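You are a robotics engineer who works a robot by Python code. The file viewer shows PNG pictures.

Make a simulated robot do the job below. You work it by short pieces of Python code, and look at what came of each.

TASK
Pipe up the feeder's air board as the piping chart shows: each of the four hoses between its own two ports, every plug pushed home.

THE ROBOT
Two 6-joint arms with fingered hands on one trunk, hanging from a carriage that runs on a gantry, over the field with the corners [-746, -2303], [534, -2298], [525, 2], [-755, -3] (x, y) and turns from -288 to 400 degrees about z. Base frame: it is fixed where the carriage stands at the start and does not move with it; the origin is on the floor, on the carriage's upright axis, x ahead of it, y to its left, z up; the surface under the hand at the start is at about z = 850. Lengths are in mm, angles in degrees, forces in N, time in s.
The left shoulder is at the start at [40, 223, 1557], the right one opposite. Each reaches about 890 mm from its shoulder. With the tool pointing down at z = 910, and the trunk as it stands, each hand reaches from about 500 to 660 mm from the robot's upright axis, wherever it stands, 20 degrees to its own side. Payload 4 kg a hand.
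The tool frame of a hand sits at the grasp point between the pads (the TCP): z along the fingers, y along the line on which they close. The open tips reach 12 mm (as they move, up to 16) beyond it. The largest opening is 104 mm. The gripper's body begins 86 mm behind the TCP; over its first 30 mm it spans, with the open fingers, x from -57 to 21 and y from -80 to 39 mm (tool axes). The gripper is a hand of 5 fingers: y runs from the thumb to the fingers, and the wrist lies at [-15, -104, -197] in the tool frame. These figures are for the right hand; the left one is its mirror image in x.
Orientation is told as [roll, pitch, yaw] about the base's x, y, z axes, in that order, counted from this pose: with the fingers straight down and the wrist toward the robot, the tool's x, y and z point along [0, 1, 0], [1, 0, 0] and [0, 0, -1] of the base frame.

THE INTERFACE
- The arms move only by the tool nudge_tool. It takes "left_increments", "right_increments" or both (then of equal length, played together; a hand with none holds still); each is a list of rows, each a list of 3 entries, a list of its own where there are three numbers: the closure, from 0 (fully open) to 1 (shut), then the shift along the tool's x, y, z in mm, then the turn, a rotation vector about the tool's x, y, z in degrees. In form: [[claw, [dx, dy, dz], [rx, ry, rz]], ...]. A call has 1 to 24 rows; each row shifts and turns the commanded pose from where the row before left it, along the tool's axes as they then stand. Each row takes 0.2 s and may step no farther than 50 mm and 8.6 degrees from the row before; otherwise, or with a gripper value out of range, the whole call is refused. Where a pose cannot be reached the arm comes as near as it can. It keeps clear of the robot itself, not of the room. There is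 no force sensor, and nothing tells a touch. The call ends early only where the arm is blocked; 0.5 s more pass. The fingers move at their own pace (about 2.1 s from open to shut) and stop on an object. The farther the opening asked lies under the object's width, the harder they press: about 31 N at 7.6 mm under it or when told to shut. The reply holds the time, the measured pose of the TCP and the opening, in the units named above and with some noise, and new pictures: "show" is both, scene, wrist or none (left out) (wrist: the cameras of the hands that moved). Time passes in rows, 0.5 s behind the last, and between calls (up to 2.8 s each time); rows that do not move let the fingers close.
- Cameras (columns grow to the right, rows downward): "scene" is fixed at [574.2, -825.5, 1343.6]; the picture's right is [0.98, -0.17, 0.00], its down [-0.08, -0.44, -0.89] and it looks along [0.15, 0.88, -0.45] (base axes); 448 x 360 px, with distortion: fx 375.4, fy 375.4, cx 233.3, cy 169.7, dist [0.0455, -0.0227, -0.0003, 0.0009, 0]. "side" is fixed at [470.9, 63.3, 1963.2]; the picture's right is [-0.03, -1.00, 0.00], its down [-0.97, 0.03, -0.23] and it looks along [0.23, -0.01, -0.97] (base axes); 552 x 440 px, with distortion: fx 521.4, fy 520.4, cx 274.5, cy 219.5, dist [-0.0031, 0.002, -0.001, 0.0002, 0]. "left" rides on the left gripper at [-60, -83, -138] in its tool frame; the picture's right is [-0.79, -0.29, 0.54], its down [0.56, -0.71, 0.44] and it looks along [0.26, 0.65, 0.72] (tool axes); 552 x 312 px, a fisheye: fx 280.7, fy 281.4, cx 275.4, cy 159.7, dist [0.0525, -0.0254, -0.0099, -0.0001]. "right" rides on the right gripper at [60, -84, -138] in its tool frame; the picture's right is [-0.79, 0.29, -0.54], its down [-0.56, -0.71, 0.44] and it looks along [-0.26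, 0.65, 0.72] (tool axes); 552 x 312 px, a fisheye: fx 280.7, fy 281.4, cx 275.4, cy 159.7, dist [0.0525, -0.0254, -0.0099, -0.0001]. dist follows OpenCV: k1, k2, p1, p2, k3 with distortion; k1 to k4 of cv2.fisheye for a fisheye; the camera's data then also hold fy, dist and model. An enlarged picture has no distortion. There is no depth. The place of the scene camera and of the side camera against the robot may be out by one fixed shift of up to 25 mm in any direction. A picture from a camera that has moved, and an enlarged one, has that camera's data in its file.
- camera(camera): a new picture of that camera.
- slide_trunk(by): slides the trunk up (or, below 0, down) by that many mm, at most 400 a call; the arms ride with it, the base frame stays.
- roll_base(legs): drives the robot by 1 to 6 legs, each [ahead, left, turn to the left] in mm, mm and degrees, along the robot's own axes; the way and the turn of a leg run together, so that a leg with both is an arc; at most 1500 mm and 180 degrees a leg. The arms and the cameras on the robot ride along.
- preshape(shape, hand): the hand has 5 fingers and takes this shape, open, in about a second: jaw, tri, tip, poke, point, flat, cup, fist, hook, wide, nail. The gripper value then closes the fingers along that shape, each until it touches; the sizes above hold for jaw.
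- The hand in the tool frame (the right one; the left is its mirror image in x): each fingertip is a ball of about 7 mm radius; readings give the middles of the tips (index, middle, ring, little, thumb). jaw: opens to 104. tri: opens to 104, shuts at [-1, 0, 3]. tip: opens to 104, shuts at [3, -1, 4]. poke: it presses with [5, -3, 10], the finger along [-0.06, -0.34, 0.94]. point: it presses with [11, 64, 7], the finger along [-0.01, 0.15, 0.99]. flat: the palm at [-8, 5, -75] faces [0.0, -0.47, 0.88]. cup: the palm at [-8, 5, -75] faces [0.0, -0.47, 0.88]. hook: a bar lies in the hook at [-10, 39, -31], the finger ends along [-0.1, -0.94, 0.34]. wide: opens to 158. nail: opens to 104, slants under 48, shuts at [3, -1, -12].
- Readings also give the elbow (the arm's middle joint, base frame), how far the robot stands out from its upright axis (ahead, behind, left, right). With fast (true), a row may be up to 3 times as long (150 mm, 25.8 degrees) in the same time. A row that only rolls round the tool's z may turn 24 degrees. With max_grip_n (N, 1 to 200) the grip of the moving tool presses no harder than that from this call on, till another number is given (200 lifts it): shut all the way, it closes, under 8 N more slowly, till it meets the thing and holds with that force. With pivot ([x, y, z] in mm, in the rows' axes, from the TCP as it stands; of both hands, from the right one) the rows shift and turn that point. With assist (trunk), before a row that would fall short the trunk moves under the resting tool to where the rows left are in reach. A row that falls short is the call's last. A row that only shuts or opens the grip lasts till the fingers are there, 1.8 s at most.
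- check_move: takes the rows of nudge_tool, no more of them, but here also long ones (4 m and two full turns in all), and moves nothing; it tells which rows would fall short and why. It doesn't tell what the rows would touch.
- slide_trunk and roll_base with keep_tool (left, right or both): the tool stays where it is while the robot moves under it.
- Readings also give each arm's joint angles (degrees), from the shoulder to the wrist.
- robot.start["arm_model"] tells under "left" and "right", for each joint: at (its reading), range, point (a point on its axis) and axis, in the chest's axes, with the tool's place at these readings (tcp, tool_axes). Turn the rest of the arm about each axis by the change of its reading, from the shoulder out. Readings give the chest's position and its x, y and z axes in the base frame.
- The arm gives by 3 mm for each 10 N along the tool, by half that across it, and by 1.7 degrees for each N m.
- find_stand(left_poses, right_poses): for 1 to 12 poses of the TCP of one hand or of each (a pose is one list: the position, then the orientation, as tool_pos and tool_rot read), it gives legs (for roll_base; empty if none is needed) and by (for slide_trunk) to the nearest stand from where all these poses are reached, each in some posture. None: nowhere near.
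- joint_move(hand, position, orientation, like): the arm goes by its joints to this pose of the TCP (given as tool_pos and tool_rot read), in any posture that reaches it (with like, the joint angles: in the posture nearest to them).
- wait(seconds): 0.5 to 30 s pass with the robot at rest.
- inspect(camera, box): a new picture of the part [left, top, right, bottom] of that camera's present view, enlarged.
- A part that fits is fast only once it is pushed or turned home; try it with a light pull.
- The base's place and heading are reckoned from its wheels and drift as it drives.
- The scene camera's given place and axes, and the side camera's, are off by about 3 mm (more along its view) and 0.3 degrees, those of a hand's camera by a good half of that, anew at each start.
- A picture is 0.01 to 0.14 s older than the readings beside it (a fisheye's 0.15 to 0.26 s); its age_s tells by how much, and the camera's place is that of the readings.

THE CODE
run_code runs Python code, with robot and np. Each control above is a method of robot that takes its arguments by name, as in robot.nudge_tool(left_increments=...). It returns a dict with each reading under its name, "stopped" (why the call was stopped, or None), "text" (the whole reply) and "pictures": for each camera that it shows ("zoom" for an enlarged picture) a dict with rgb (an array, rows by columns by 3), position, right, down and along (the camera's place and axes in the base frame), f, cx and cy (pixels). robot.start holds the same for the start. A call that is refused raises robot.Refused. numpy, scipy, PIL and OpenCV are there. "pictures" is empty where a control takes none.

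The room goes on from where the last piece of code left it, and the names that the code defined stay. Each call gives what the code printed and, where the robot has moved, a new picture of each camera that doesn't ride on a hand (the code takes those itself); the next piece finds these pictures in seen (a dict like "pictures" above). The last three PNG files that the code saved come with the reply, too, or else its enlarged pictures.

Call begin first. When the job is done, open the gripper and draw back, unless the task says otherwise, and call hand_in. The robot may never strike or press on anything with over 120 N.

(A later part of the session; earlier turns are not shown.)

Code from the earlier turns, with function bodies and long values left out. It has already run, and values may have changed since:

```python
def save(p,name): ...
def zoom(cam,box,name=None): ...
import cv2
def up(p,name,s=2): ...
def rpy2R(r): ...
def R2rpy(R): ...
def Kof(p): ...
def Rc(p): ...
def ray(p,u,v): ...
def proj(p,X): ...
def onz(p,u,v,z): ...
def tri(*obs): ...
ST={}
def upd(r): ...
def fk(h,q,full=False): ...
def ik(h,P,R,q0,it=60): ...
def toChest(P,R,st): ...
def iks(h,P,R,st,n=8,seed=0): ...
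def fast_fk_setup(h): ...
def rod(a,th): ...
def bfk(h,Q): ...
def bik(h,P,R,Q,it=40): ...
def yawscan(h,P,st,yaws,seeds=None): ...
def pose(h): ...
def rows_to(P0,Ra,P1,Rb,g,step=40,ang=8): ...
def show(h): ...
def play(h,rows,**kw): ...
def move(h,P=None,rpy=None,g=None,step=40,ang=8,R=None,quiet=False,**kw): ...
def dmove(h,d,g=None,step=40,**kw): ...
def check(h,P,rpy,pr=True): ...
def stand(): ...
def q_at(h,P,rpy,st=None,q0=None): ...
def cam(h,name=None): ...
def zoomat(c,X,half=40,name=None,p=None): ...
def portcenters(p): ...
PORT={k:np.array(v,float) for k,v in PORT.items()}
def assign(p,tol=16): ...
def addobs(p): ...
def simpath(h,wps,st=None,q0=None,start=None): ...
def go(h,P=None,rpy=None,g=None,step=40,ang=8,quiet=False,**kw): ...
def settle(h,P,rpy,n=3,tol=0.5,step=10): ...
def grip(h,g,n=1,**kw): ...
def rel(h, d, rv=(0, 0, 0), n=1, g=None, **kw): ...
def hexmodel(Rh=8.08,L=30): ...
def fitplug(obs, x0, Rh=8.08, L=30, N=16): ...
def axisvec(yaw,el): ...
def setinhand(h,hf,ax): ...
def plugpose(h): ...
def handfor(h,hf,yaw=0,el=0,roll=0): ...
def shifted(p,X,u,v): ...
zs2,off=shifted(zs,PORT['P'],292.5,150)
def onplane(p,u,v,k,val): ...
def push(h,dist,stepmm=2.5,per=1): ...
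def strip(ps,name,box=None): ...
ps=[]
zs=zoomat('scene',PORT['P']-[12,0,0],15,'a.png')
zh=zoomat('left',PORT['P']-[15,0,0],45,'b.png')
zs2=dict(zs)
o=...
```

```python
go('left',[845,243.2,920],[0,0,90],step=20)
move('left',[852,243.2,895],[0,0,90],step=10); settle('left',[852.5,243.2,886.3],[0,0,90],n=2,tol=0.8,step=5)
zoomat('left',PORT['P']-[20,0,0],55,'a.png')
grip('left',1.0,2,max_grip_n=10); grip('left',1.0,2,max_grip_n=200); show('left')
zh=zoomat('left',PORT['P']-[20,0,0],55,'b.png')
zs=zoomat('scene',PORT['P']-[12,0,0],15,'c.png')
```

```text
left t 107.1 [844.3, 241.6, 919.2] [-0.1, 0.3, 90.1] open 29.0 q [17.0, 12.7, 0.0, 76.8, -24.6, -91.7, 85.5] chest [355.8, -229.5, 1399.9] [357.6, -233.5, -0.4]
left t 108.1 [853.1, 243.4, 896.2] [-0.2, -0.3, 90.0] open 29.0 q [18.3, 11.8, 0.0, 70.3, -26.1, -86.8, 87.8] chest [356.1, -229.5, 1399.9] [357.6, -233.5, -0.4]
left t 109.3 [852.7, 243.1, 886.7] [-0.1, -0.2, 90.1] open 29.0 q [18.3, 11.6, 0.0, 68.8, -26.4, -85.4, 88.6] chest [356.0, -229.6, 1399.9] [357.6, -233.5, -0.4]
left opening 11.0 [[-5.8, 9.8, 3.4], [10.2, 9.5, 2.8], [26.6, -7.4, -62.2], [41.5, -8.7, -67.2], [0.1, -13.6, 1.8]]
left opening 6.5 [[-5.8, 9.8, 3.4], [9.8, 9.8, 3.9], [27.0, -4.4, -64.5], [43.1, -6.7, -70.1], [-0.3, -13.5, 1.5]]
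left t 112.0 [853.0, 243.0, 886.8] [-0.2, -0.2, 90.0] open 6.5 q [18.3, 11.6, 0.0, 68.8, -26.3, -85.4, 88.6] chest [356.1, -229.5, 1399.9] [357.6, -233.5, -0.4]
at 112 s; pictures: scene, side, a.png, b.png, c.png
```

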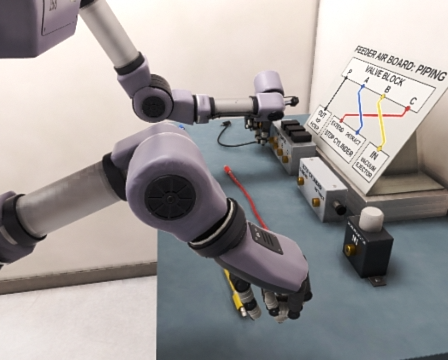

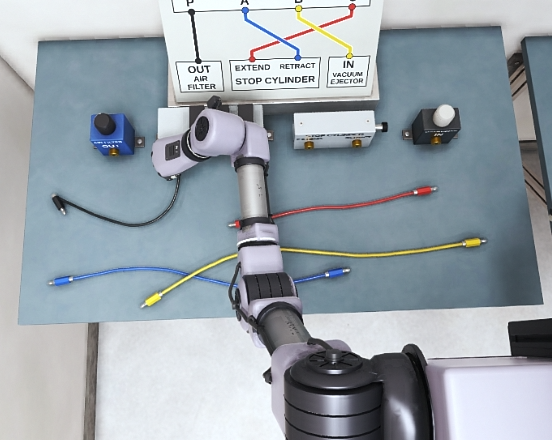

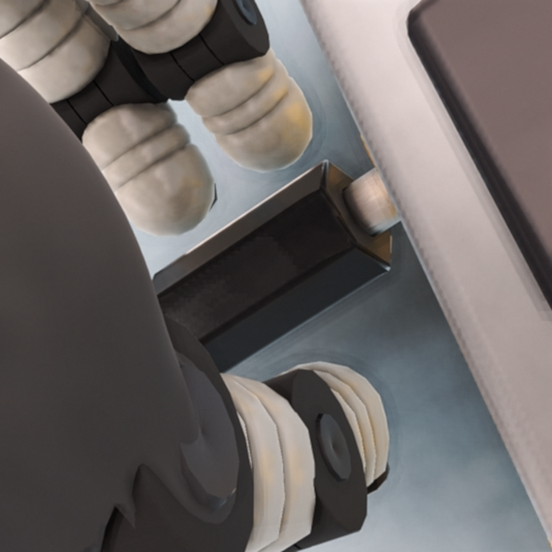

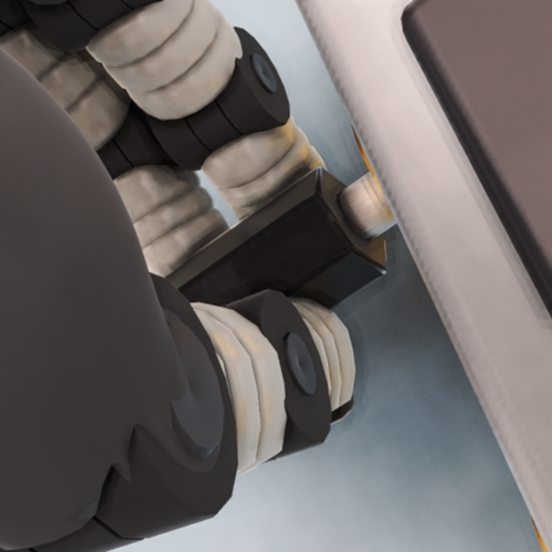

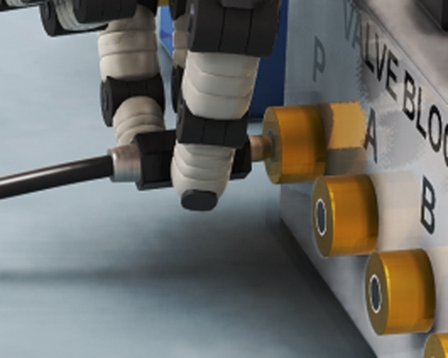

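```python
rel('left',[0,1.2,1.0]); ps=[]
for i in range(5):
    rel('left',[3,0,0.3]); print(3*i+3,ST['left_tool_pos'],ST['left_tool_rot'],[ST['left_fingertips'][j] for j in (0,1,4)],ST['chest position'])
    ps.append(zoomat('scene',PORT['P']-[12,0,0],15))
strip(ps,'a.png',[0,100,448,210])
```

```text
3 [854.1, 243.9, 887.4] [0.0, -0.2, 90.0] [[-6.0, 8.6, 4.0], [9.8, 9.8, 3.9], [0.6, -12.8, 2.1]] [355.6, -229.7, 1399.9]
6 [854.6, 245.4, 886.3] [0.1, -0.4, 90.1] [[-6.0, 8.6, 4.0], [9.8, 9.8, 3.9], [0.6, -12.8, 2.1]] [355.3, -229.6, 1399.9]
9 [855.1, 245.7, 885.8] [0.3, -0.4, 90.1] [[-6.0, 8.6, 4.0], [9.8, 9.8, 3.9], [0.6, -12.8, 2.1]] [355.5, -230.9, 1399.4]
12 [854.5, 245.4, 887.1] [0.5, -0.4, 90.2] [[-6.0, 8.6, 4.0], [9.8, 9.8, 3.9], [0.6, -12.8, 2.1]] [355.3, -230.7, 1399.8]
15 [857.3, 245.2, 887.5] [0.8, -0.4, 90.2] [[-6.0, 8.6, 4.0], [9.8, 9.8, 3.9], [2.3, -13.3, 2.0]] [354.9, -230.8, 1399.8]
at 115 s; pictures: scene, side, a.png
```

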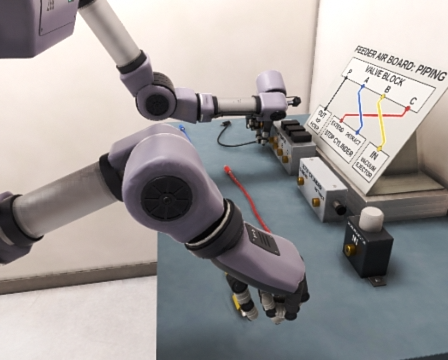

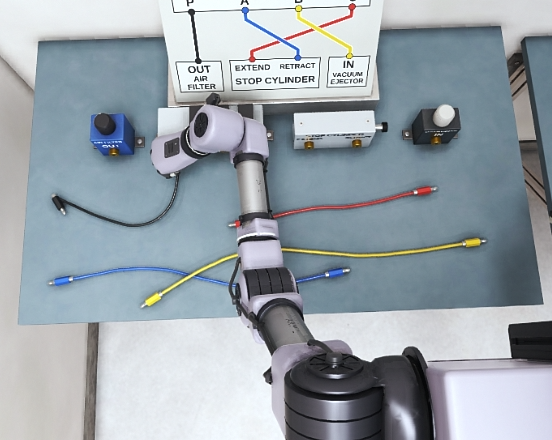

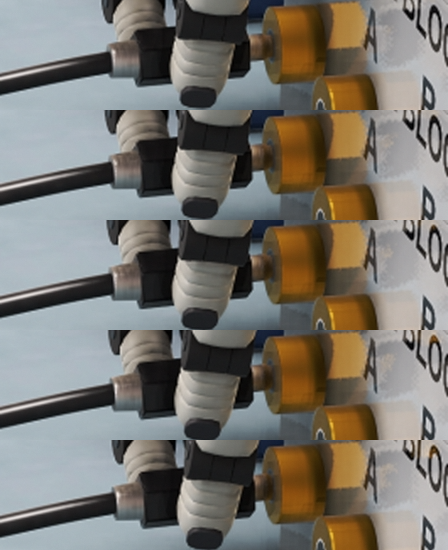

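```python
ps=[]
for d in ([0,0,2],[2,0,0.3],[2,0,0.3],[2,0,0.3]):
    rel('left',d); print(d,ST['left_tool_pos'],ST['left_tool_rot'],[ST['left_fingertips'][j] for j in (0,1,4)],ST['chest position'])
    ps.append(zoomat('scene',PORT['P']-[12,0,0],15))
strip(ps,'a.png',[0,100,448,210])
zh=zoomat('left',PORT['P']-[20,0,0],55,'b.png')
```

```text
[0, 0, 2] [858.2, 245.8, 886.4] [0.8, -0.4, 90.3] [[-6.0, 8.6, 4.0], [9.8, 9.8, 3.9], [3.1, -12.7, 1.9]] [355.1, -230.7, 1399.8]
[2, 0, 0.3] [857.7, 245.9, 886.9] [0.8, -0.2, 90.2] [[-6.0, 8.6, 4.0], [9.8, 9.8, 3.9], [3.6, -13.1, 1.3]] [355.0, -230.7, 1399.8]
[2, 0, 0.3] [860.3, 245.1, 886.4] [1.0, -0.3, 90.2] [[-6.0, 8.6, 4.0], [9.8, 9.8, 3.9], [3.6, -13.1, 1.3]] [354.8, -230.7, 1399.8]
[2, 0, 0.3] [860.8, 245.4, 886.7] [1.0, -0.3, 90.2] [[-6.0, 8.6, 4.0], [9.8, 9.8, 3.9], [4.2, -12.5, 2.2]] [354.8, -231.1, 1398.9]
at 117 s; pictures: scene, side, a.png, b.png
```

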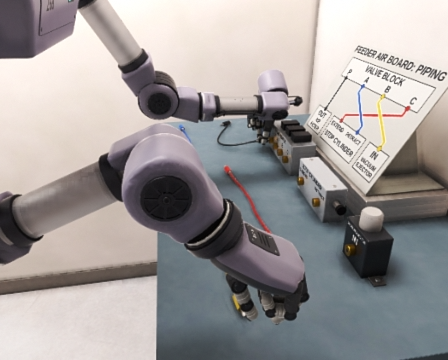

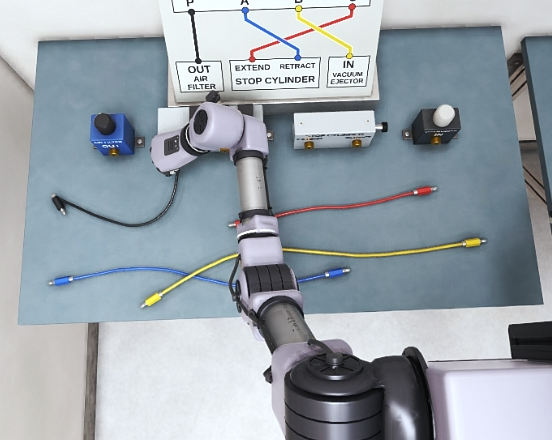

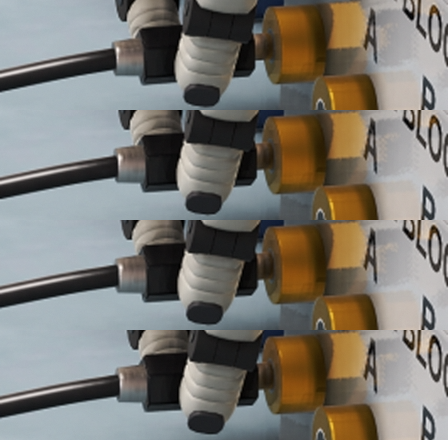

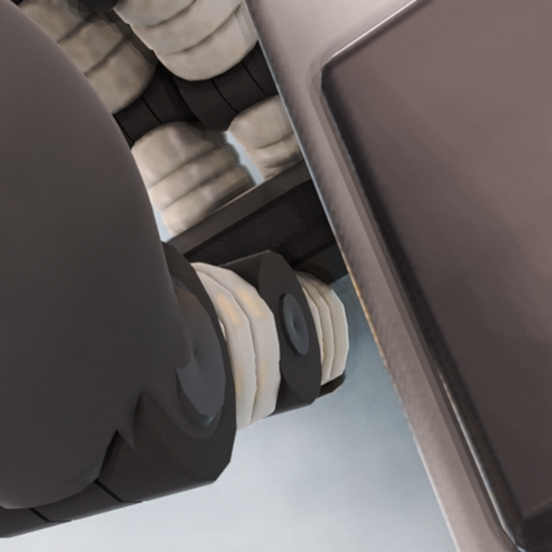

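```python
ps=[]
for d in ([-7,0,-2],[-6,0,-2],[-3,0,0],[-3,0,0],[-3,0,0],[-3,0,0]):
    rel('left',d,n=2); print(d,ST['left_tool_pos'],ST['left_tool_rot'],[ST['left_fingertips'][j] for j in (0,1,4)],ST['chest position'],ST['left_joint angles'])
    ps.append(zoomat('scene',PORT['P']-[12,0,0],15))
strip(ps,'a.png',[0,100,448,210])
```

```text
[-7, 0, -2] [860.8, 245.7, 886.6] [0.5, -0.3, 90.2] [[-6.0, 8.6, 4.0], [9.8, 9.8, 3.9], [4.2, -12.5, 2.2]] [356.9, -230.7, 1398.5] [20.5, 11.5, 0.0, 65.8, -26.6, -85.0, 88.3]
[-6, 0, -2] [860.1, 244.9, 887.3] [-0.2, -0.3, 89.9] [[-6.0, 8.6, 4.0], [9.8, 9.8, 3.9], [4.4, -12.8, 1.9]] [357.6, -230.7, 1398.9] [19.7, 11.6, 0.0, 66.9, -26.4, -84.9, 88.4]
[-3, 0, 0] [859.8, 244.6, 887.3] [-0.3, -0.1, 89.8] [[-6.0, 8.6, 4.0], [9.8, 9.8, 3.9], [4.4, -12.8, 1.9]] [357.9, -230.5, 1398.9] [19.3, 11.6, 0.0, 67.4, -26.3, -84.8, 88.4]
[-3, 0, 0] [856.5, 243.7, 888.1] [-0.6, -0.1, 89.9] [[-6.0, 8.6, 4.0], [9.8, 9.8, 3.9], [4.4, -12.8, 1.9]] [358.1, -230.5, 1398.9] [18.8, 11.7, 0.0, 68.3, -26.1, -85.1, 88.4]
[-3, 0, 0] [852.7, 243.6, 888.3] [-0.2, -0.1, 89.8] [[-6.3, 6.1, 3.0], [10.0, 12.4, 5.0], [10.2, -11.7, 1.2]] [357.7, -230.8, 1398.9] [17.9, 11.8, 0.0, 69.7, -25.9, -85.6, 88.2]
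[-3, 0, 0] [847.7, 245.0, 887.5] [-0.2, -0.1, 89.8] [[-5.3, 7.3, 3.4], [10.1, 11.0, 4.9], [8.8, -11.7, 1.1]] [357.7, -230.6, 1398.9] [17.4, 11.9, 0.0, 70.3, -25.8, -85.8, 88.2]
at 123 s; pictures: scene, side, a.png
```

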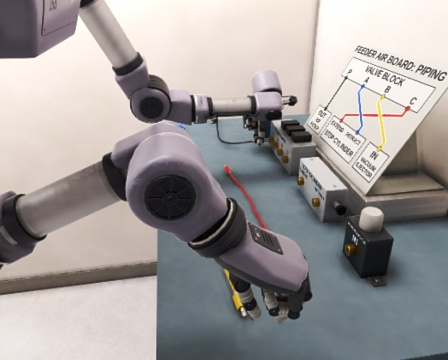

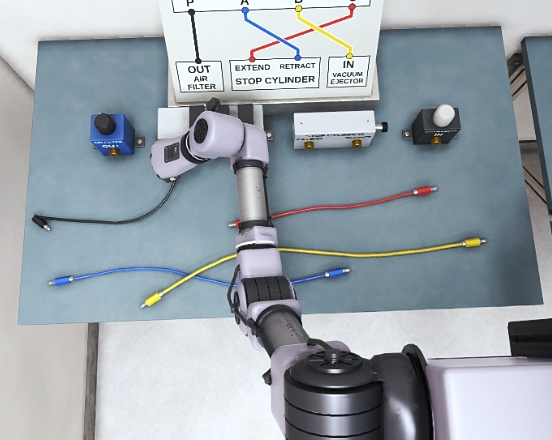

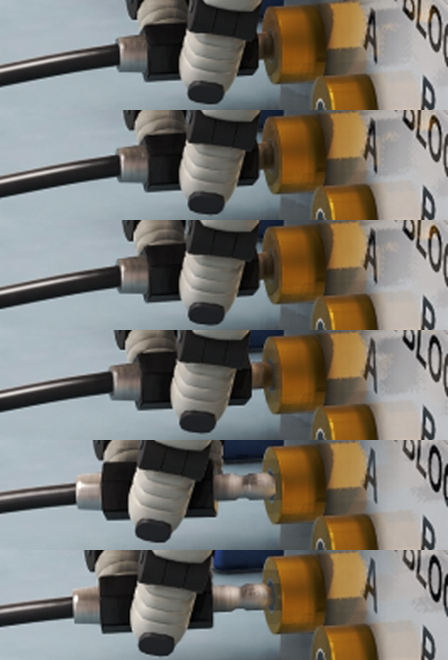

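```python
rel('left',[-22,0,0],n=3)
grip('left',1.0,3,max_grip_n=12); show('left')
P,R=pose('left')
zh=zoomat('left',P+[12,0,-3],55,'a.png')
zs=zoomat('scene',P+[12,0,-3],18,'b.png')
```

```text
left opening 7.0 [[-6.0, 9.0, 4.1], [9.8, 9.0, 4.1], [27.0, -4.4, -64.5], [43.1, -7.5, -70.3], [3.6, -13.8, 3.0]]
left t 124.6 [826.3, 244.9, 886.9] [-0.4, -0.1, 89.8] open 7.0 q [13.3, 12.7, 0.0, 75.8, -24.8, -87.4, 88.1] chest [357.7, -230.6, 1398.9] [357.6, -233.5, -0.4]
at 125 s; pictures: scene, side, a.png, b.png
```

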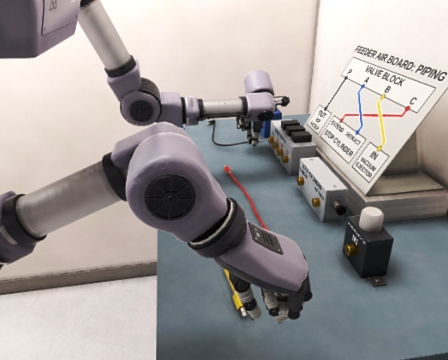

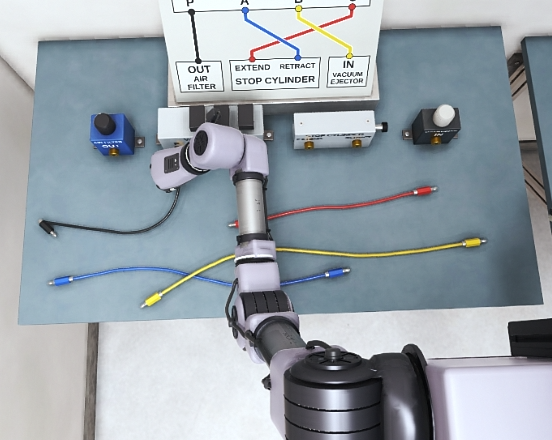

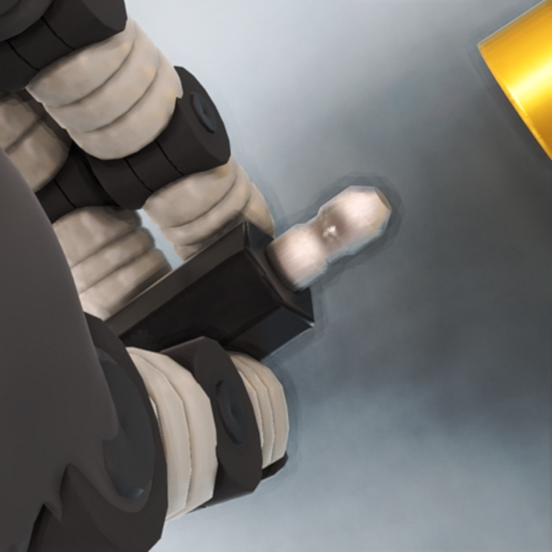

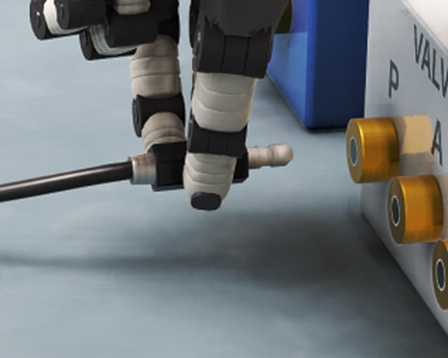

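```python
zs2=dict(zs); zs2['position']=zs['position']+off
print(proj(zs2,PORT['P']))
o=[(zh,'tip',384,199),(zh,'f',247,221),(zh,'f',245,252),(zh,'f',281,310),(zh,'f',313,325),(zh,'f',309,288),(zs2,'tip',291,153.5),(zs2,'fe',132,169)]
x,e=fitplug(o,[838,243,885,0,0],Rh=7.5); print(x,e); print(tri((zh,384,199),(zs2,291,153.5)))
setinhand('left',x[:3],axisvec(x[3],x[4]))
PORT['P']=np.array([876.2,242.7,884.5])
T,rp=handfor('left',PORT['P']-[19,0,0]); print(T,rp)
move('left',T,rp,step=5); upd(robot.wait(seconds=0.5)); print(plugpose('left'))
zs=zoomat('scene',PORT['P']-[12,0,0],15,'a.png')
zs2=dict(zs); zs2['position']=zs['position']+off; print(proj(zs2,[PORT['P'],PORT['P']-[3,0,0],PORT['P']-[56,0,0]]))
```

```text
[352.6 150. ]
[839.72 242.34 885.58   3.03   1.55  27.66] 0.6797722011356465
(array([856.03, 243.55, 884.83]), array([0.73, 0.73]))
in hand (array([-13.42,  -2.51,   1.41]), array([-1.  ,  0.06, -0.02]))
[843.97 245.97 886.18] [ 1.15  0.06 86.77]
left t 125.8 [843.6, 245.7, 887.0] [1.3, -0.1, 86.9] open 8.0 q [16.7, 12.3, 0.0, 71.2, -25.3, -85.6, 84.9] chest [357.8, -230.7, 1398.9] [357.6, -233.5, -0.4]
(array([856.63, 242.57, 885.28]), array([ 1.,  0., -0.]))
[[268.77 144.52]
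 [257.82 145.26]
 [ 63.01 158.4 ]]
at 126 s; pictures: scene, side, a.png
```

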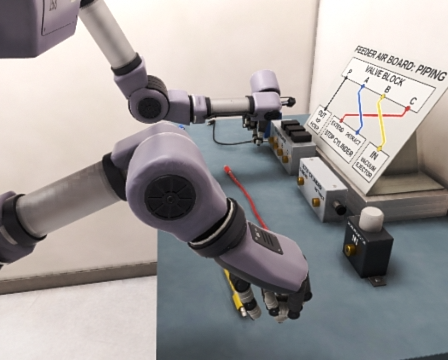

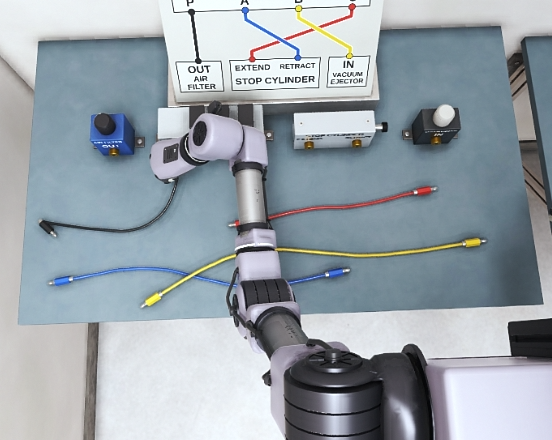

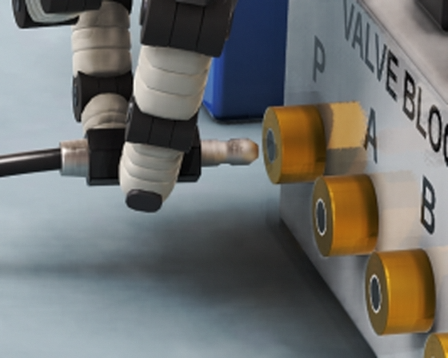

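```python
zh=zoomat('left',plugpose('left')[0],55,'a.png')
hf,ax=plugpose('left'); print(proj(zh,[hf+16*ax,hf,PORT['P']]))
```

```text
[[375.23 193.37]
 [272.65 267.14]
 [401.02 178.02]]
at 126 s; pictures: a.png
```

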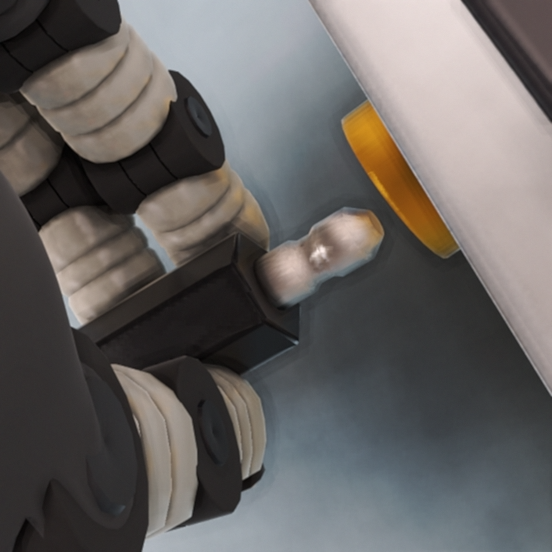

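```python
print('port',tri((zh,394,189.5),(zs2,270.5,145)))
o=[(zh,'tip',376,219),(zh,'f',237,232),(zh,'f',233,264),(zh,'f',266,323),(zh,'f',298,342),(zh,'f',299,305),(zs2,'tip',258,150),(zs2,'fe',62,159)]
x,e=fitplug(o,[857,243,885,0,0],Rh=7.5); print(x,e); print(tri((zh,376,219),(zs2,258,150)))
rel('left',[0,1.8,0.6]); push('left',12,3)
zs=zoomat('scene',PORT['P']-[12,0,0],15,'a.png')
zh=zoomat('left',plugpose('left')[0],55,'b.png')
```

```text
port (array([875.54, 240.93, 885.47]), array([0.69, 0.69]))
[855.46 240.26 885.61  -4.46   1.42  25.31] 0.5973039607723788
(array([871.71, 239.34, 884.98]), array([0.71, 0.71]))
cmd 3 moved [ 4.5 -0.3  0. ] [1.3, -0.1, 86.9] [[-5.9, 7.8, 4.6], [5.3, -14.6, 3.2]] 7.2
cmd 6 moved [ 7.2  0.7 -1.7] [1.3, -0.1, 87.0] [[-5.9, 8.8, 3.6], [5.5, -14.0, 2.1]] 7.2
cmd 9 moved [ 9.5  1.3 -0.4] [1.4, -0.1, 87.0] [[-5.9, 8.8, 3.6], [5.5, -14.0, 2.1]] 7.3
cmd 12 moved [11.3  0.3 -2. ] [1.4, -0.1, 87.1] [[-5.9, 8.8, 3.6], [6.3, -14.0, 2.1]] 7.3
at 129 s; pictures: scene, side, a.png, b.png
```

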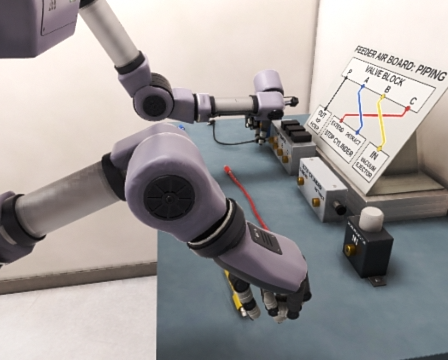

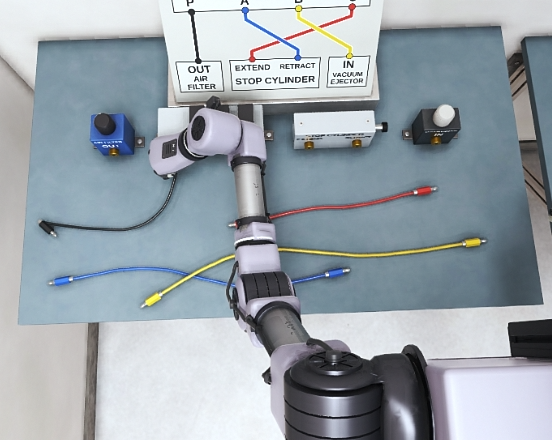

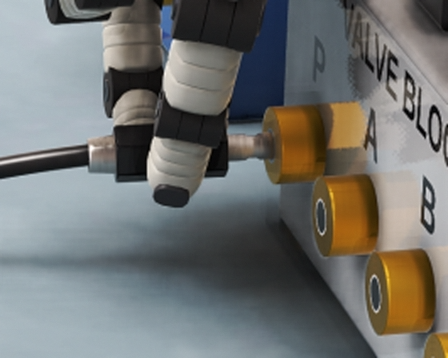

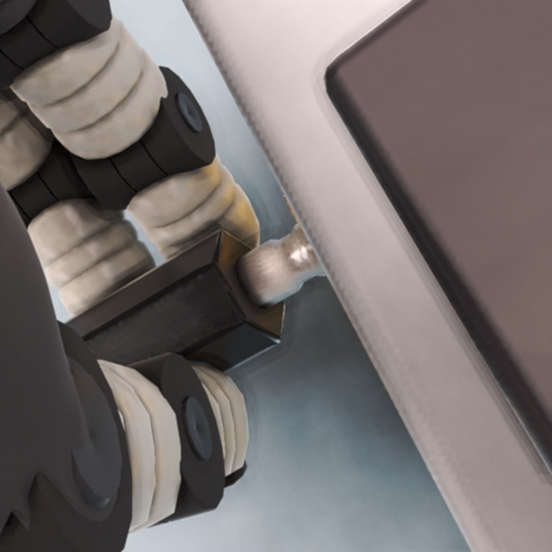

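```python
PORT['P']=np.array([875.6,241.0,885.2])
zs2,off=shifted(zs,PORT['P'],270.5,145); print(off)
o=[(zh,'f',221,230),(zh,'f',216,262),(zh,'f',248,322),(zh,'f',280,341),(zh,'f',283,305),(zs2,'fe',89,155),(zs2,'fc',228,148)]
x,e=fitplug(o,[863,243,885,0,0],Rh=7.5); print(x,e)
print(onz(zh,216,262,892),onz(zh,88,340,892),onz(zh,221,230,889),onz(zh,66,324,889),onz(zh,248,322,889),onz(zh,185,358,889))
print('nipple',onz(zh,257,277,885.2),onz(zh,305,250,885.2)); show('left'); print(ST['left_fingertips'])
zoomat('side',PORT['P']-[50,0,0],30,'a.png');
```

```text
[-1.02 -3.15 -8.17]
[864.21 243.97 884.71  -6.64   2.84  24.66] 0.3547742094329197
[863.78 245.24 892.  ] [843.5  247.07 892.  ] [865.05 250.57 889.  ] [839.61 253.1  889.  ] [863.18 237.65 889.  ] [853.69 238.62 889.  ]
nipple [865.36 244.28 885.2 ] [872.58 243.42 885.2 ]
left t 129.0 [854.3, 248.3, 885.9] [1.4, -0.1, 87.1] open 7.3 q [18.8, 12.2, 0.0, 68.0, -25.6, -84.6, 85.0] chest [357.3, -231.3, 1398.9] [357.6, -233.5, -0.4]
[[-5.9, 8.8, 3.6], [10.6, 11.1, 3.9], [27.0, -4.4, -64.5], [43.1, -7.5, -70.3], [6.3, -14.0, 2.1]]
at 129 s; pictures: a.png
```

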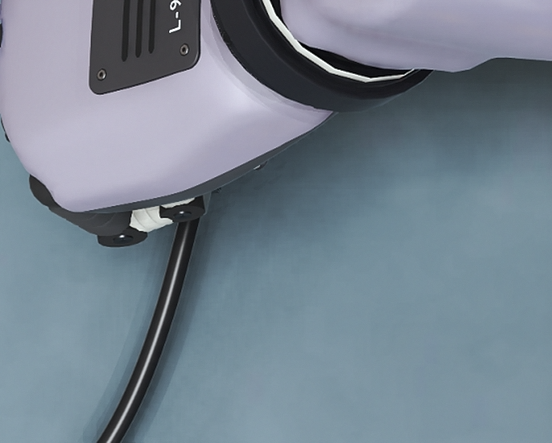

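```python
rel('left',[0,-3.8,0.5],rv=[0,0,3],n=2); show('left'); ps=[zoomat('scene',PORT['P']-[12,0,0],15)]
for i in range(3):
    rel('left',[2,0,0.3]); print(ST['left_tool_pos'],ST['left_tool_rot'],[ST['left_fingertips'][j] for j in (0,1,4)],ST['chest position'])
    ps.append(zoomat('scene',PORT['P']-[12,0,0],15))
strip(ps,'a.png',[0,100,448,210])
zh=zoomat('left',plugpose('left')[0],55,'b.png')
```

```text
left t 129.9 [852.9, 244.4, 887.1] [1.7, -0.2, 89.8] open 7.8 q [19.8, 11.5, 0.0, 66.9, -26.5, -86.2, 87.3] chest [357.6, -231.1, 1398.9] [357.6, -233.5, -0.4]
[854.7, 245.9, 887.9] [1.7, -0.2, 89.8] [[-6.2, 10.2, 4.1], [10.6, 11.1, 3.9], [5.0, -12.9, 1.6]] [357.3, -231.2, 1398.9]
[858.7, 244.5, 887.6] [1.5, -0.3, 89.8] [[-6.2, 10.2, 4.1], [10.6, 11.1, 3.9], [5.0, -12.9, 1.6]] [357.5, -231.1, 1398.9]
[859.1, 244.9, 887.2] [1.9, -0.2, 89.9] [[-6.2, 10.2, 4.1], [10.6, 11.1, 3.9], [5.0, -13.6, 1.6]] [357.3, -231.2, 1398.9]
at 131 s; pictures: scene, side, a.png, b.png
```

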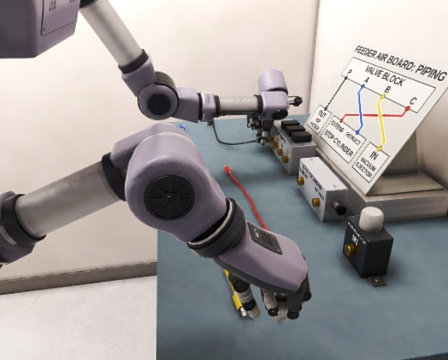

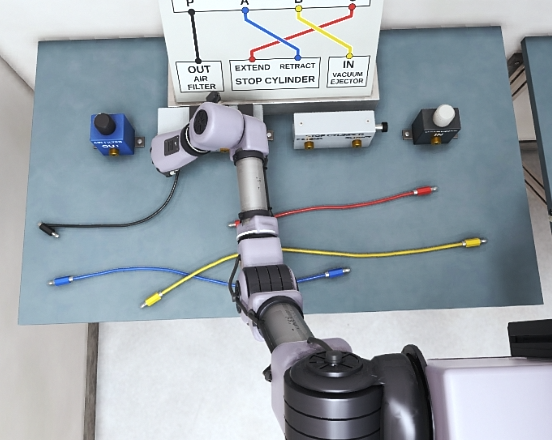

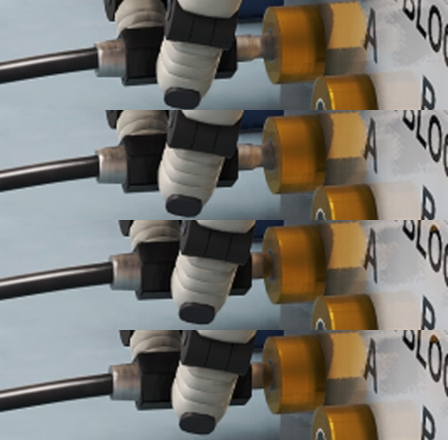

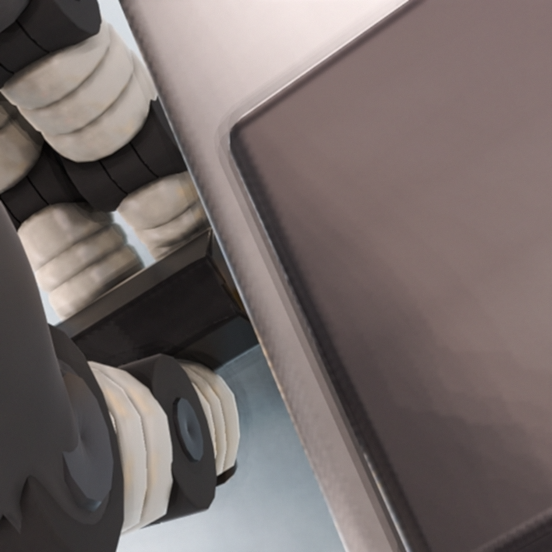

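```python
grip('left',0.72,2)
zs=zoomat('scene',PORT['P']-[12,0,0],15,'a.png')
rel('left',[0,0,28],n=3); rel('left',[-55,0,0],n=3); show('left')
zh=zoomat('left',PORT['P']-[12,0,0],42,'b.png')
zs=zoomat('scene',PORT['P']-[12,0,0],15,'c.png')
```

```text
left opening 28.2 [[-7.1, 21.4, 3.8], [10.1, 21.8, 3.4], [26.7, -7.3, -54.6], [42.0, -10.4, -61.6], [-0.6, -22.6, 3.3]]
left t 135.1 [806.4, 243.4, 916.2] [1.5, -0.3, 89.7] open 28.0 q [10.9, 14.0, 0.0, 84.1, -23.6, -94.3, 84.8] chest [357.9, -229.8, 1399.8] [357.6, -233.5, -0.4]
at 135 s; pictures: scene, side, a.png, b.png, c.png
```

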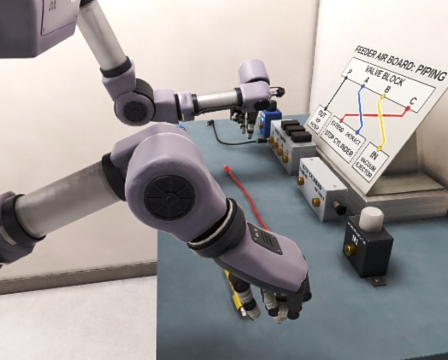

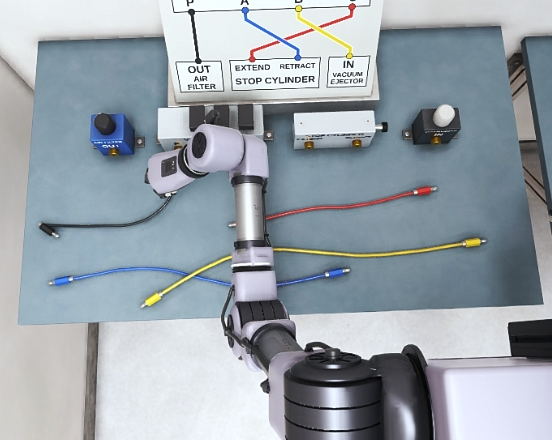

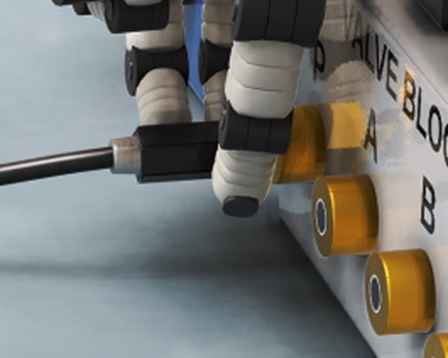

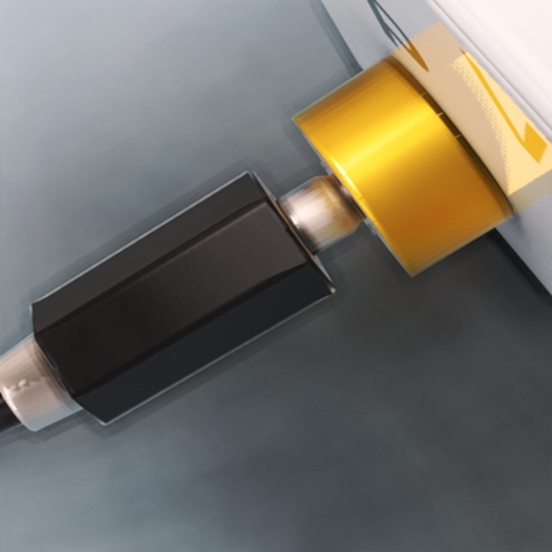

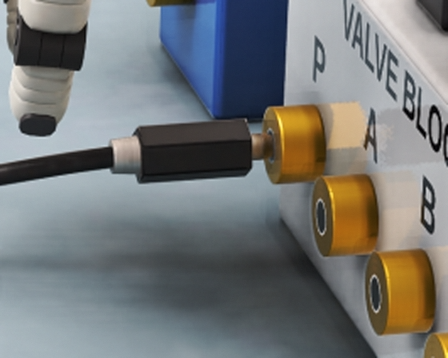

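```python
zs2=dict(zs); zs2['position']=zs['position']+off
o=[(zh,'f',249,171),(zh,'f',268,200),(zh,'f',311,260),(zh,'f',333,291),(zh,'b',32,304),(zh,'b',34,333),(zh,'b',72,397),(zh,'b',105,425),(zs2,'fe',112,157),(zs2,'fc',250,147)]
x,e=fitplug(o,[868,241,885,0,0],Rh=7.5); print(x,e); print('port',tri((zh,352,198),(zs2,270.5,145)))
T=np.array([x[0]-19,x[1]+0.3+2.6,887.3])
move('left',T+[0,0,28],[0,0,90],step=15); move('left',T,[0,0,90],step=8); settle('left',T,[0,0,90],n=1,tol=0.8)
grip('left',1.0,2,max_grip_n=10); grip('left',1.0,2,max_grip_n=200); show('left')
zh=zoomat('left',PORT['P']-[20,0,0],55,'b.png')
zs=zoomat('scene',PORT['P']-[12,0,0],15,'c.png')
```

```text
[869.25 243.04 884.96  -3.15   2.69  22.31] 0.5488465365854638
port (array([876.  , 242.98, 884.41]), array([0.16, 0.16]))
left t 136.1 [852.8, 246.0, 915.2] [0.2, 0.2, 90.1] open 28.0 q [18.4, 12.8, 0.0, 74.1, -24.5, -90.4, 85.7] chest [357.7, -229.7, 1399.8] [357.6, -233.5, -0.4]
left t 137.1 [849.2, 246.0, 888.1] [0.2, 0.2, 90.1] open 28.0 q [17.8, 12.2, 0.0, 69.9, -25.2, -86.2, 88.0] chest [357.8, -229.8, 1399.8] [357.6, -233.5, -0.4]
left t 137.8 [849.9, 245.9, 886.3] [-0.6, -0.2, 90.2] open 28.0 q [17.5, 12.1, 0.0, 69.9, -25.6, -85.4, 88.6] chest [357.9, -229.7, 1399.8] [357.6, -233.5, -0.4]
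left opening 10.2 [[-6.2, 8.8, 3.8], [9.4, 9.5, 4.3], [26.0, -6.8, -57.5], [42.4, -10.4, -65.0], [-0.4, -14.9, 2.5]]
left opening 5.3 [[-6.3, 8.0, 3.6], [10.0, 8.5, 4.5], [26.8, -5.4, -65.3], [41.5, -8.0, -70.1], [0.7, -13.5, 3.3]]
left t 140.1 [850.1, 245.8, 886.3] [-0.6, -0.2, 90.2] open 5.3 q [17.5, 12.1, 0.0, 69.9, -25.6, -85.4, 88.6] chest [357.9, -229.8, 1399.8] [357.6, -233.5, -0.4]
at 140 s; pictures: scene, side, b.png, c.png
```

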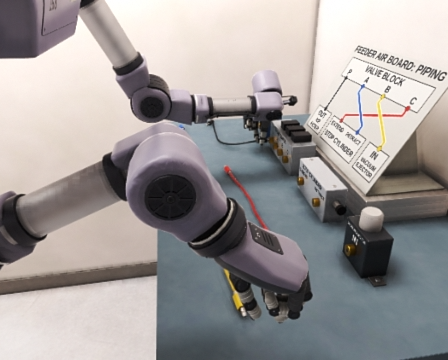

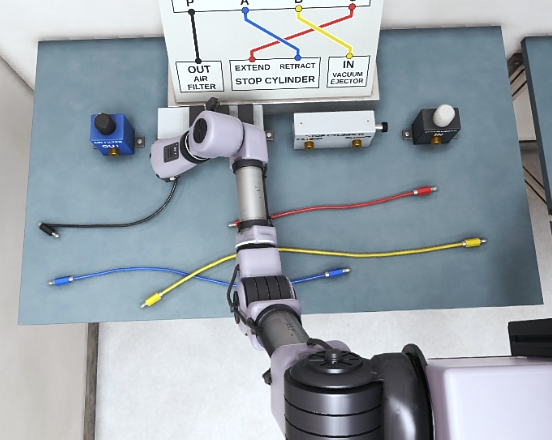

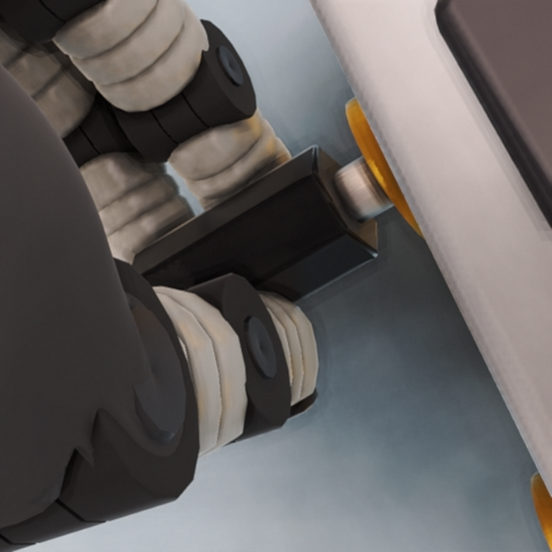

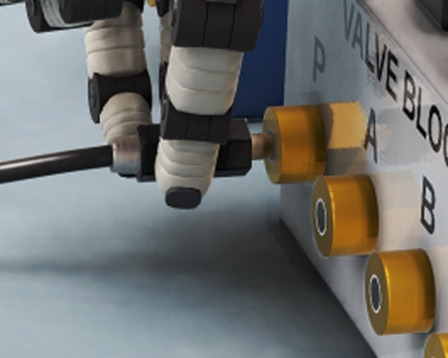

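```python
tmpl=zs['rgb'][146:178,92:134].copy()
def track(p,t=None,org=(92,146)):
    t=tmpl if t is None else t
    a=cv2.cvtColor(p['rgb'],cv2.COLOR_RGB2GRAY); b=cv2.cvtColor(t,cv2.COLOR_RGB2GRAY)
    x0,y0=max(0,org[0]-50),max(0,org[1]-20); m=cv2.matchTemplate(a[y0:y0+b.shape[0]+40,x0:x0+b.shape[1]+100],b,cv2.TM_CCOEFF_NORMED); _,mx,_,loc=cv2.minMaxLoc(m)
    return loc[0]+x0-org[0],loc[1]+y0-org[1],round(mx,2)
P00=pose('left')[0]; cum=np.zeros(3); ps=[]
def stepw(d,n=1):
    global cum
    rel('left',d,n=n); cum=cum+d; p=zoomat('scene',PORT['P']-[12,0,0],15); ps.append(p)
    print('cmd',cum,'meas',pose('left')[0]-P00,ST['left_tool_rot'],'px',track(p),[ST['left_fingertips'][j] for j in (0,1,4)])
for d in ([2,0,0.8],[2,-0.3,0.8],[2,-0.3,0.8],[2,-0.3,0.8],[0,0,2],[0,0,2],[0,-2,0],[0,0,-2],[0,0,-2]):
    stepw(np.array(d,float))
strip(ps[::2],'a.png',[0,100,448,210])
```

```text
cmd [2.  0.  0.8] meas [ 1.1  0.5 -0.1] [-0.4, -0.2, 90.1] px (0, -1, 0.99) [[-6.3, 8.0, 3.6], [10.0, 8.5, 4.5], [1.9, -13.9, 3.1]]
cmd [ 4.  -0.3  1.6] meas [1.2 0.4 0.4] [-0.4, -0.2, 90.3] px (0, -3, 0.98) [[-6.3, 8.0, 3.6], [10.0, 8.5, 4.5], [2.1, -13.0, 1.8]]
cmd [ 6.  -0.6  2.4] meas [1.4 0.4 0.1] [-0.2, -0.2, 90.2] px (0, -2, 0.99) [[-6.3, 8.0, 3.6], [10.0, 8.5, 4.5], [1.2, -13.3, 2.9]]
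cmd [ 8.  -0.9  3.2] meas [ 1.5 -0.2  2.4] [-0.1, -0.2, 90.2] px (3, -4, 0.97) [[-6.3, 8.0, 3.6], [10.0, 8.5, 4.5], [2.2, -13.0, 2.8]]
cmd [ 8.  -0.9  5.2] meas [ 1.5 -0.7  2.9] [0.1, -0.2, 90.3] px (5, -6, 0.97) [[-6.5, 8.8, 3.9], [10.0, 8.5, 4.5], [1.2, -12.5, 2.0]]
cmd [ 8.  -0.9  7.2] meas [ 1.7 -0.6  2.5] [0.2, -0.1, 90.3] px (6, -8, 0.96) [[-6.5, 8.8, 3.9], [10.0, 8.5, 4.5], [1.2, -12.5, 2.0]]
cmd [ 8.  -2.9  7.2] meas [ 1.6 -1.1  2.7] [0.2, -0.2, 90.3] px (7, -8, 0.96) [[-6.5, 8.8, 3.9], [10.0, 8.5, 4.5], [1.2, -12.5, 2.0]]
cmd [ 8.  -2.9  5.2] meas [ 1.8 -1.7  2.2] [0.1, -0.2, 90.3] px (8, -6, 0.97) [[-6.5, 8.8, 3.9], [9.4, 9.3, 2.9], [1.2, -12.5, 2.0]]
cmd [ 8.  -2.9  3.2] meas [ 1.1 -0.9  0.9] [0.0, -0.3, 90.3] px (8, -2, 0.98) [[-6.5, 8.8, 3.9], [9.9, 8.4, 3.7], [1.2, -12.5, 2.0]]
at 145 s; pictures: scene, side, a.png
```

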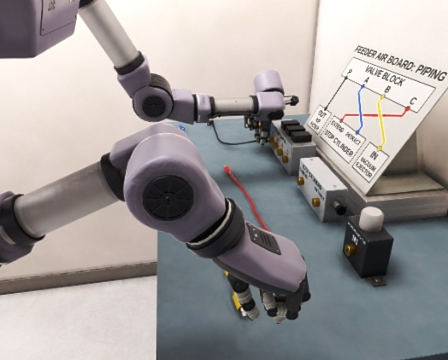

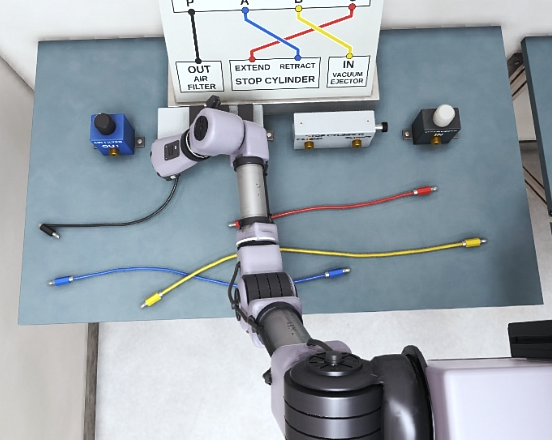

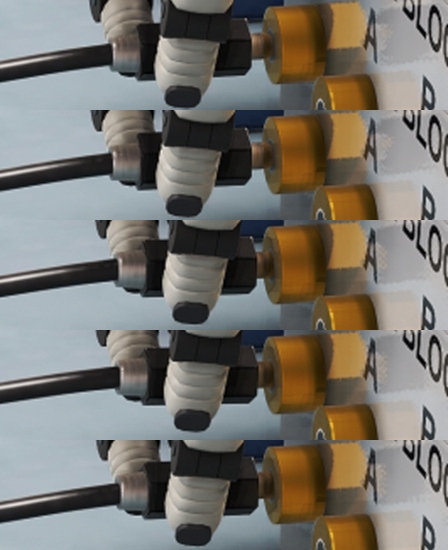

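```python
ps=[]
for d in ([2,0,-1.5],[0,2,-1],[2,1.5,1],[0,0,2.5],[0,-2,1.5],[0,-2.5,-1.5],[0,0,-2.5],[0,2,0]):
    stepw(np.array(d,float))
strip(ps[1::2],'a.png',[0,100,448,210])
```

```text
cmd [10.  -2.9  1.7] meas [ 3.2 -1.3  1.3] [0.0, -0.3, 90.3] px (9, 3, 0.92) [[-6.5, 8.8, 3.9], [9.9, 8.4, 3.7], [1.2, -12.5, 2.0]]
cmd [10.  -0.9  0.7] meas [ 3.5 -0.9  1. ] [0.1, -0.2, 90.3] px (10, 4, 0.92) [[-5.7, 7.7, 4.0], [9.7, 9.2, 2.1], [1.3, -14.3, 2.8]]
cmd [12.   0.6  1.7] meas [ 1.9  0.7 -0.2] [0.1, -0.1, 90.3] px (9, 3, 0.94) [[-5.7, 7.7, 4.0], [9.7, 9.2, 2.1], [1.3, -14.3, 2.8]]
cmd [12.   0.6  4.2] meas [ 3.7  0.5 -0.6] [0.2, -0.2, 90.2] px (10, -1, 0.96) [[-5.7, 7.7, 4.0], [9.7, 9.2, 2.1], [1.3, -14.3, 2.8]]
cmd [12.  -1.4  5.7] meas [3.8 0.5 2.1] [0.2, -0.2, 90.1] px (11, -5, 0.97) [[-5.7, 7.7, 4.0], [9.7, 9.2, 2.1], [1.3, -14.3, 2.8]]
cmd [12.  -3.9  4.2] meas [ 3.7 -1.4  1.5] [0.3, -0.3, 90.1] px (13, -3, 0.91) [[-6.4, 9.4, 4.2], [9.7, 9.2, 2.1], [0.7, -13.9, 2.8]]
cmd [12.  -3.9  1.7] meas [ 3.8 -1.7  1.1] [0.0, -0.4, 90.2] px (21, 2, 0.93) [[-6.4, 9.4, 4.2], [9.7, 9.2, 2.1], [0.7, -13.9, 2.8]]
cmd [12.  -1.9  1.7] meas [ 4.3 -1.2  1. ] [-0.1, -0.3, 90.3] px (22, 2, 0.95) [[-5.9, 7.9, 4.5], [9.7, 9.2, 2.1], [0.7, -13.9, 2.8]]
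at 149 s; pictures: scene, side, a.png
```

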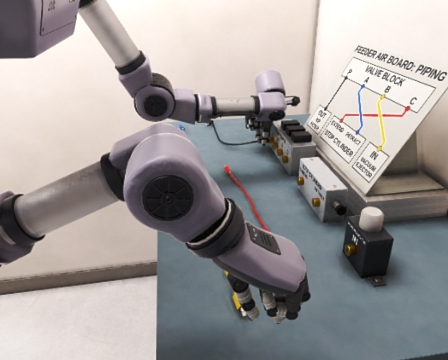

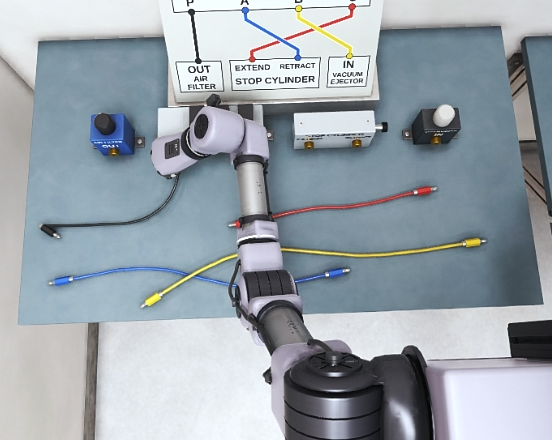

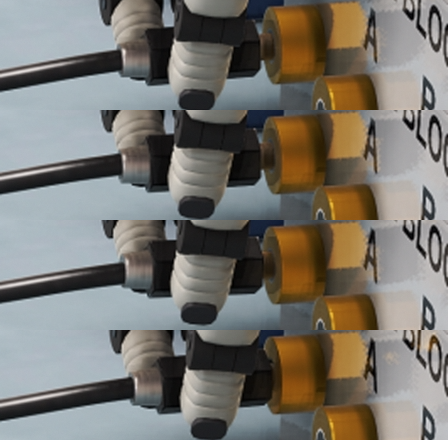

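```python
ps=[]
for d in ([1.5,-1,1],[0,2,0],[0,0,-1.5],[-7,0.5,0],[-3,0,-0.7],[-2,0,0],[-2,0,0],[4,0,0]):
    stepw(np.array(d,float))
grip('left',0.72,2)
rel('left',[0,0,28],n=3); rel('left',[-45,0,0],n=3); show('left')
zh=zoomat('left',PORT['P']-[12,0,0],42,'b.png')
zs=zoomat('scene',PORT['P']-[12,0,0],15,'c.png'); print(track(zs))
```

```text
cmd [13.5 -2.9  2.7] meas [ 6.3 -1.2  1.3] [0.0, -0.3, 90.3] px (24, 0, 0.98) [[-5.6, 9.2, 3.0], [9.7, 9.2, 2.1], [0.7, -13.9, 2.8]]
cmd [13.5 -0.9  2.7] meas [ 6.5 -1.7  1.9] [0.0, -0.2, 90.1] px (25, -1, 0.97) [[-6.3, 8.1, 4.0], [9.7, 9.2, 2.1], [0.7, -13.9, 2.8]]
cmd [13.5 -0.9  1.2] meas [ 6.6 -1.5  1.5] [0.0, -0.2, 90.1] px (26, 0, 0.94) [[-6.3, 8.1, 4.0], [9.7, 9.2, 2.1], [0.7, -13.9, 2.8]]
cmd [ 6.5 -0.4  1.2] meas [ 4.6 -0.9  2.4] [-0.6, -0.2, 90.0] px (27, -2, 0.97) [[-6.3, 8.1, 4.0], [9.7, 9.2, 2.1], [-1.3, -14.4, 3.4]]
cmd [ 3.5 -0.4  0.5] meas [ 4.2 -0.8  2.8] [-0.7, 0.0, 89.7] px (27, -4, 0.95) [[-6.3, 8.1, 4.0], [9.5, 8.0, 3.1], [-1.3, -14.4, 3.4]]
cmd [ 1.5 -0.4  0.5] meas [ 4.8 -0.1  1.5] [-0.7, -0.1, 89.7] px (27, -3, 0.9) [[-6.3, 8.1, 4.0], [10.0, 8.5, 3.5], [-1.3, -14.4, 3.4]]
cmd [-0.5 -0.4  0.5] meas [ 4.5 -0.2  1.8] [-1.0, 0.0, 89.7] px (27, -5, 0.87) [[-6.3, 8.1, 4.0], [10.1, 7.9, 2.6], [-1.3, -14.4, 3.4]]
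cmd [ 3.5 -0.4  0.5] meas [5.1 0.2 1.5] [-0.6, -0.1, 89.7] px (27, -5, 0.92) [[-6.3, 8.1, 4.0], [10.1, 7.9, 2.6], [-1.3, -14.4, 3.4]]
left opening 31.1 [[-7.3, 20.8, 4.4], [10.8, 20.9, 4.5], [26.7, -6.9, -55.4], [41.7, -8.9, -61.7], [-0.2, -23.0, 1.9]]
left t 157.8 [808.8, 246.6, 915.5] [-0.7, 0.0, 90.0] open 31.1 q [10.0, 14.6, 0.0, 85.0, -22.8, -92.9, 86.4] chest [356.5, -229.5, 1399.4] [357.6, -233.5, -0.4]
(26, -4, 0.77)
at 158 s; pictures: scene, side, b.png, c.png
```

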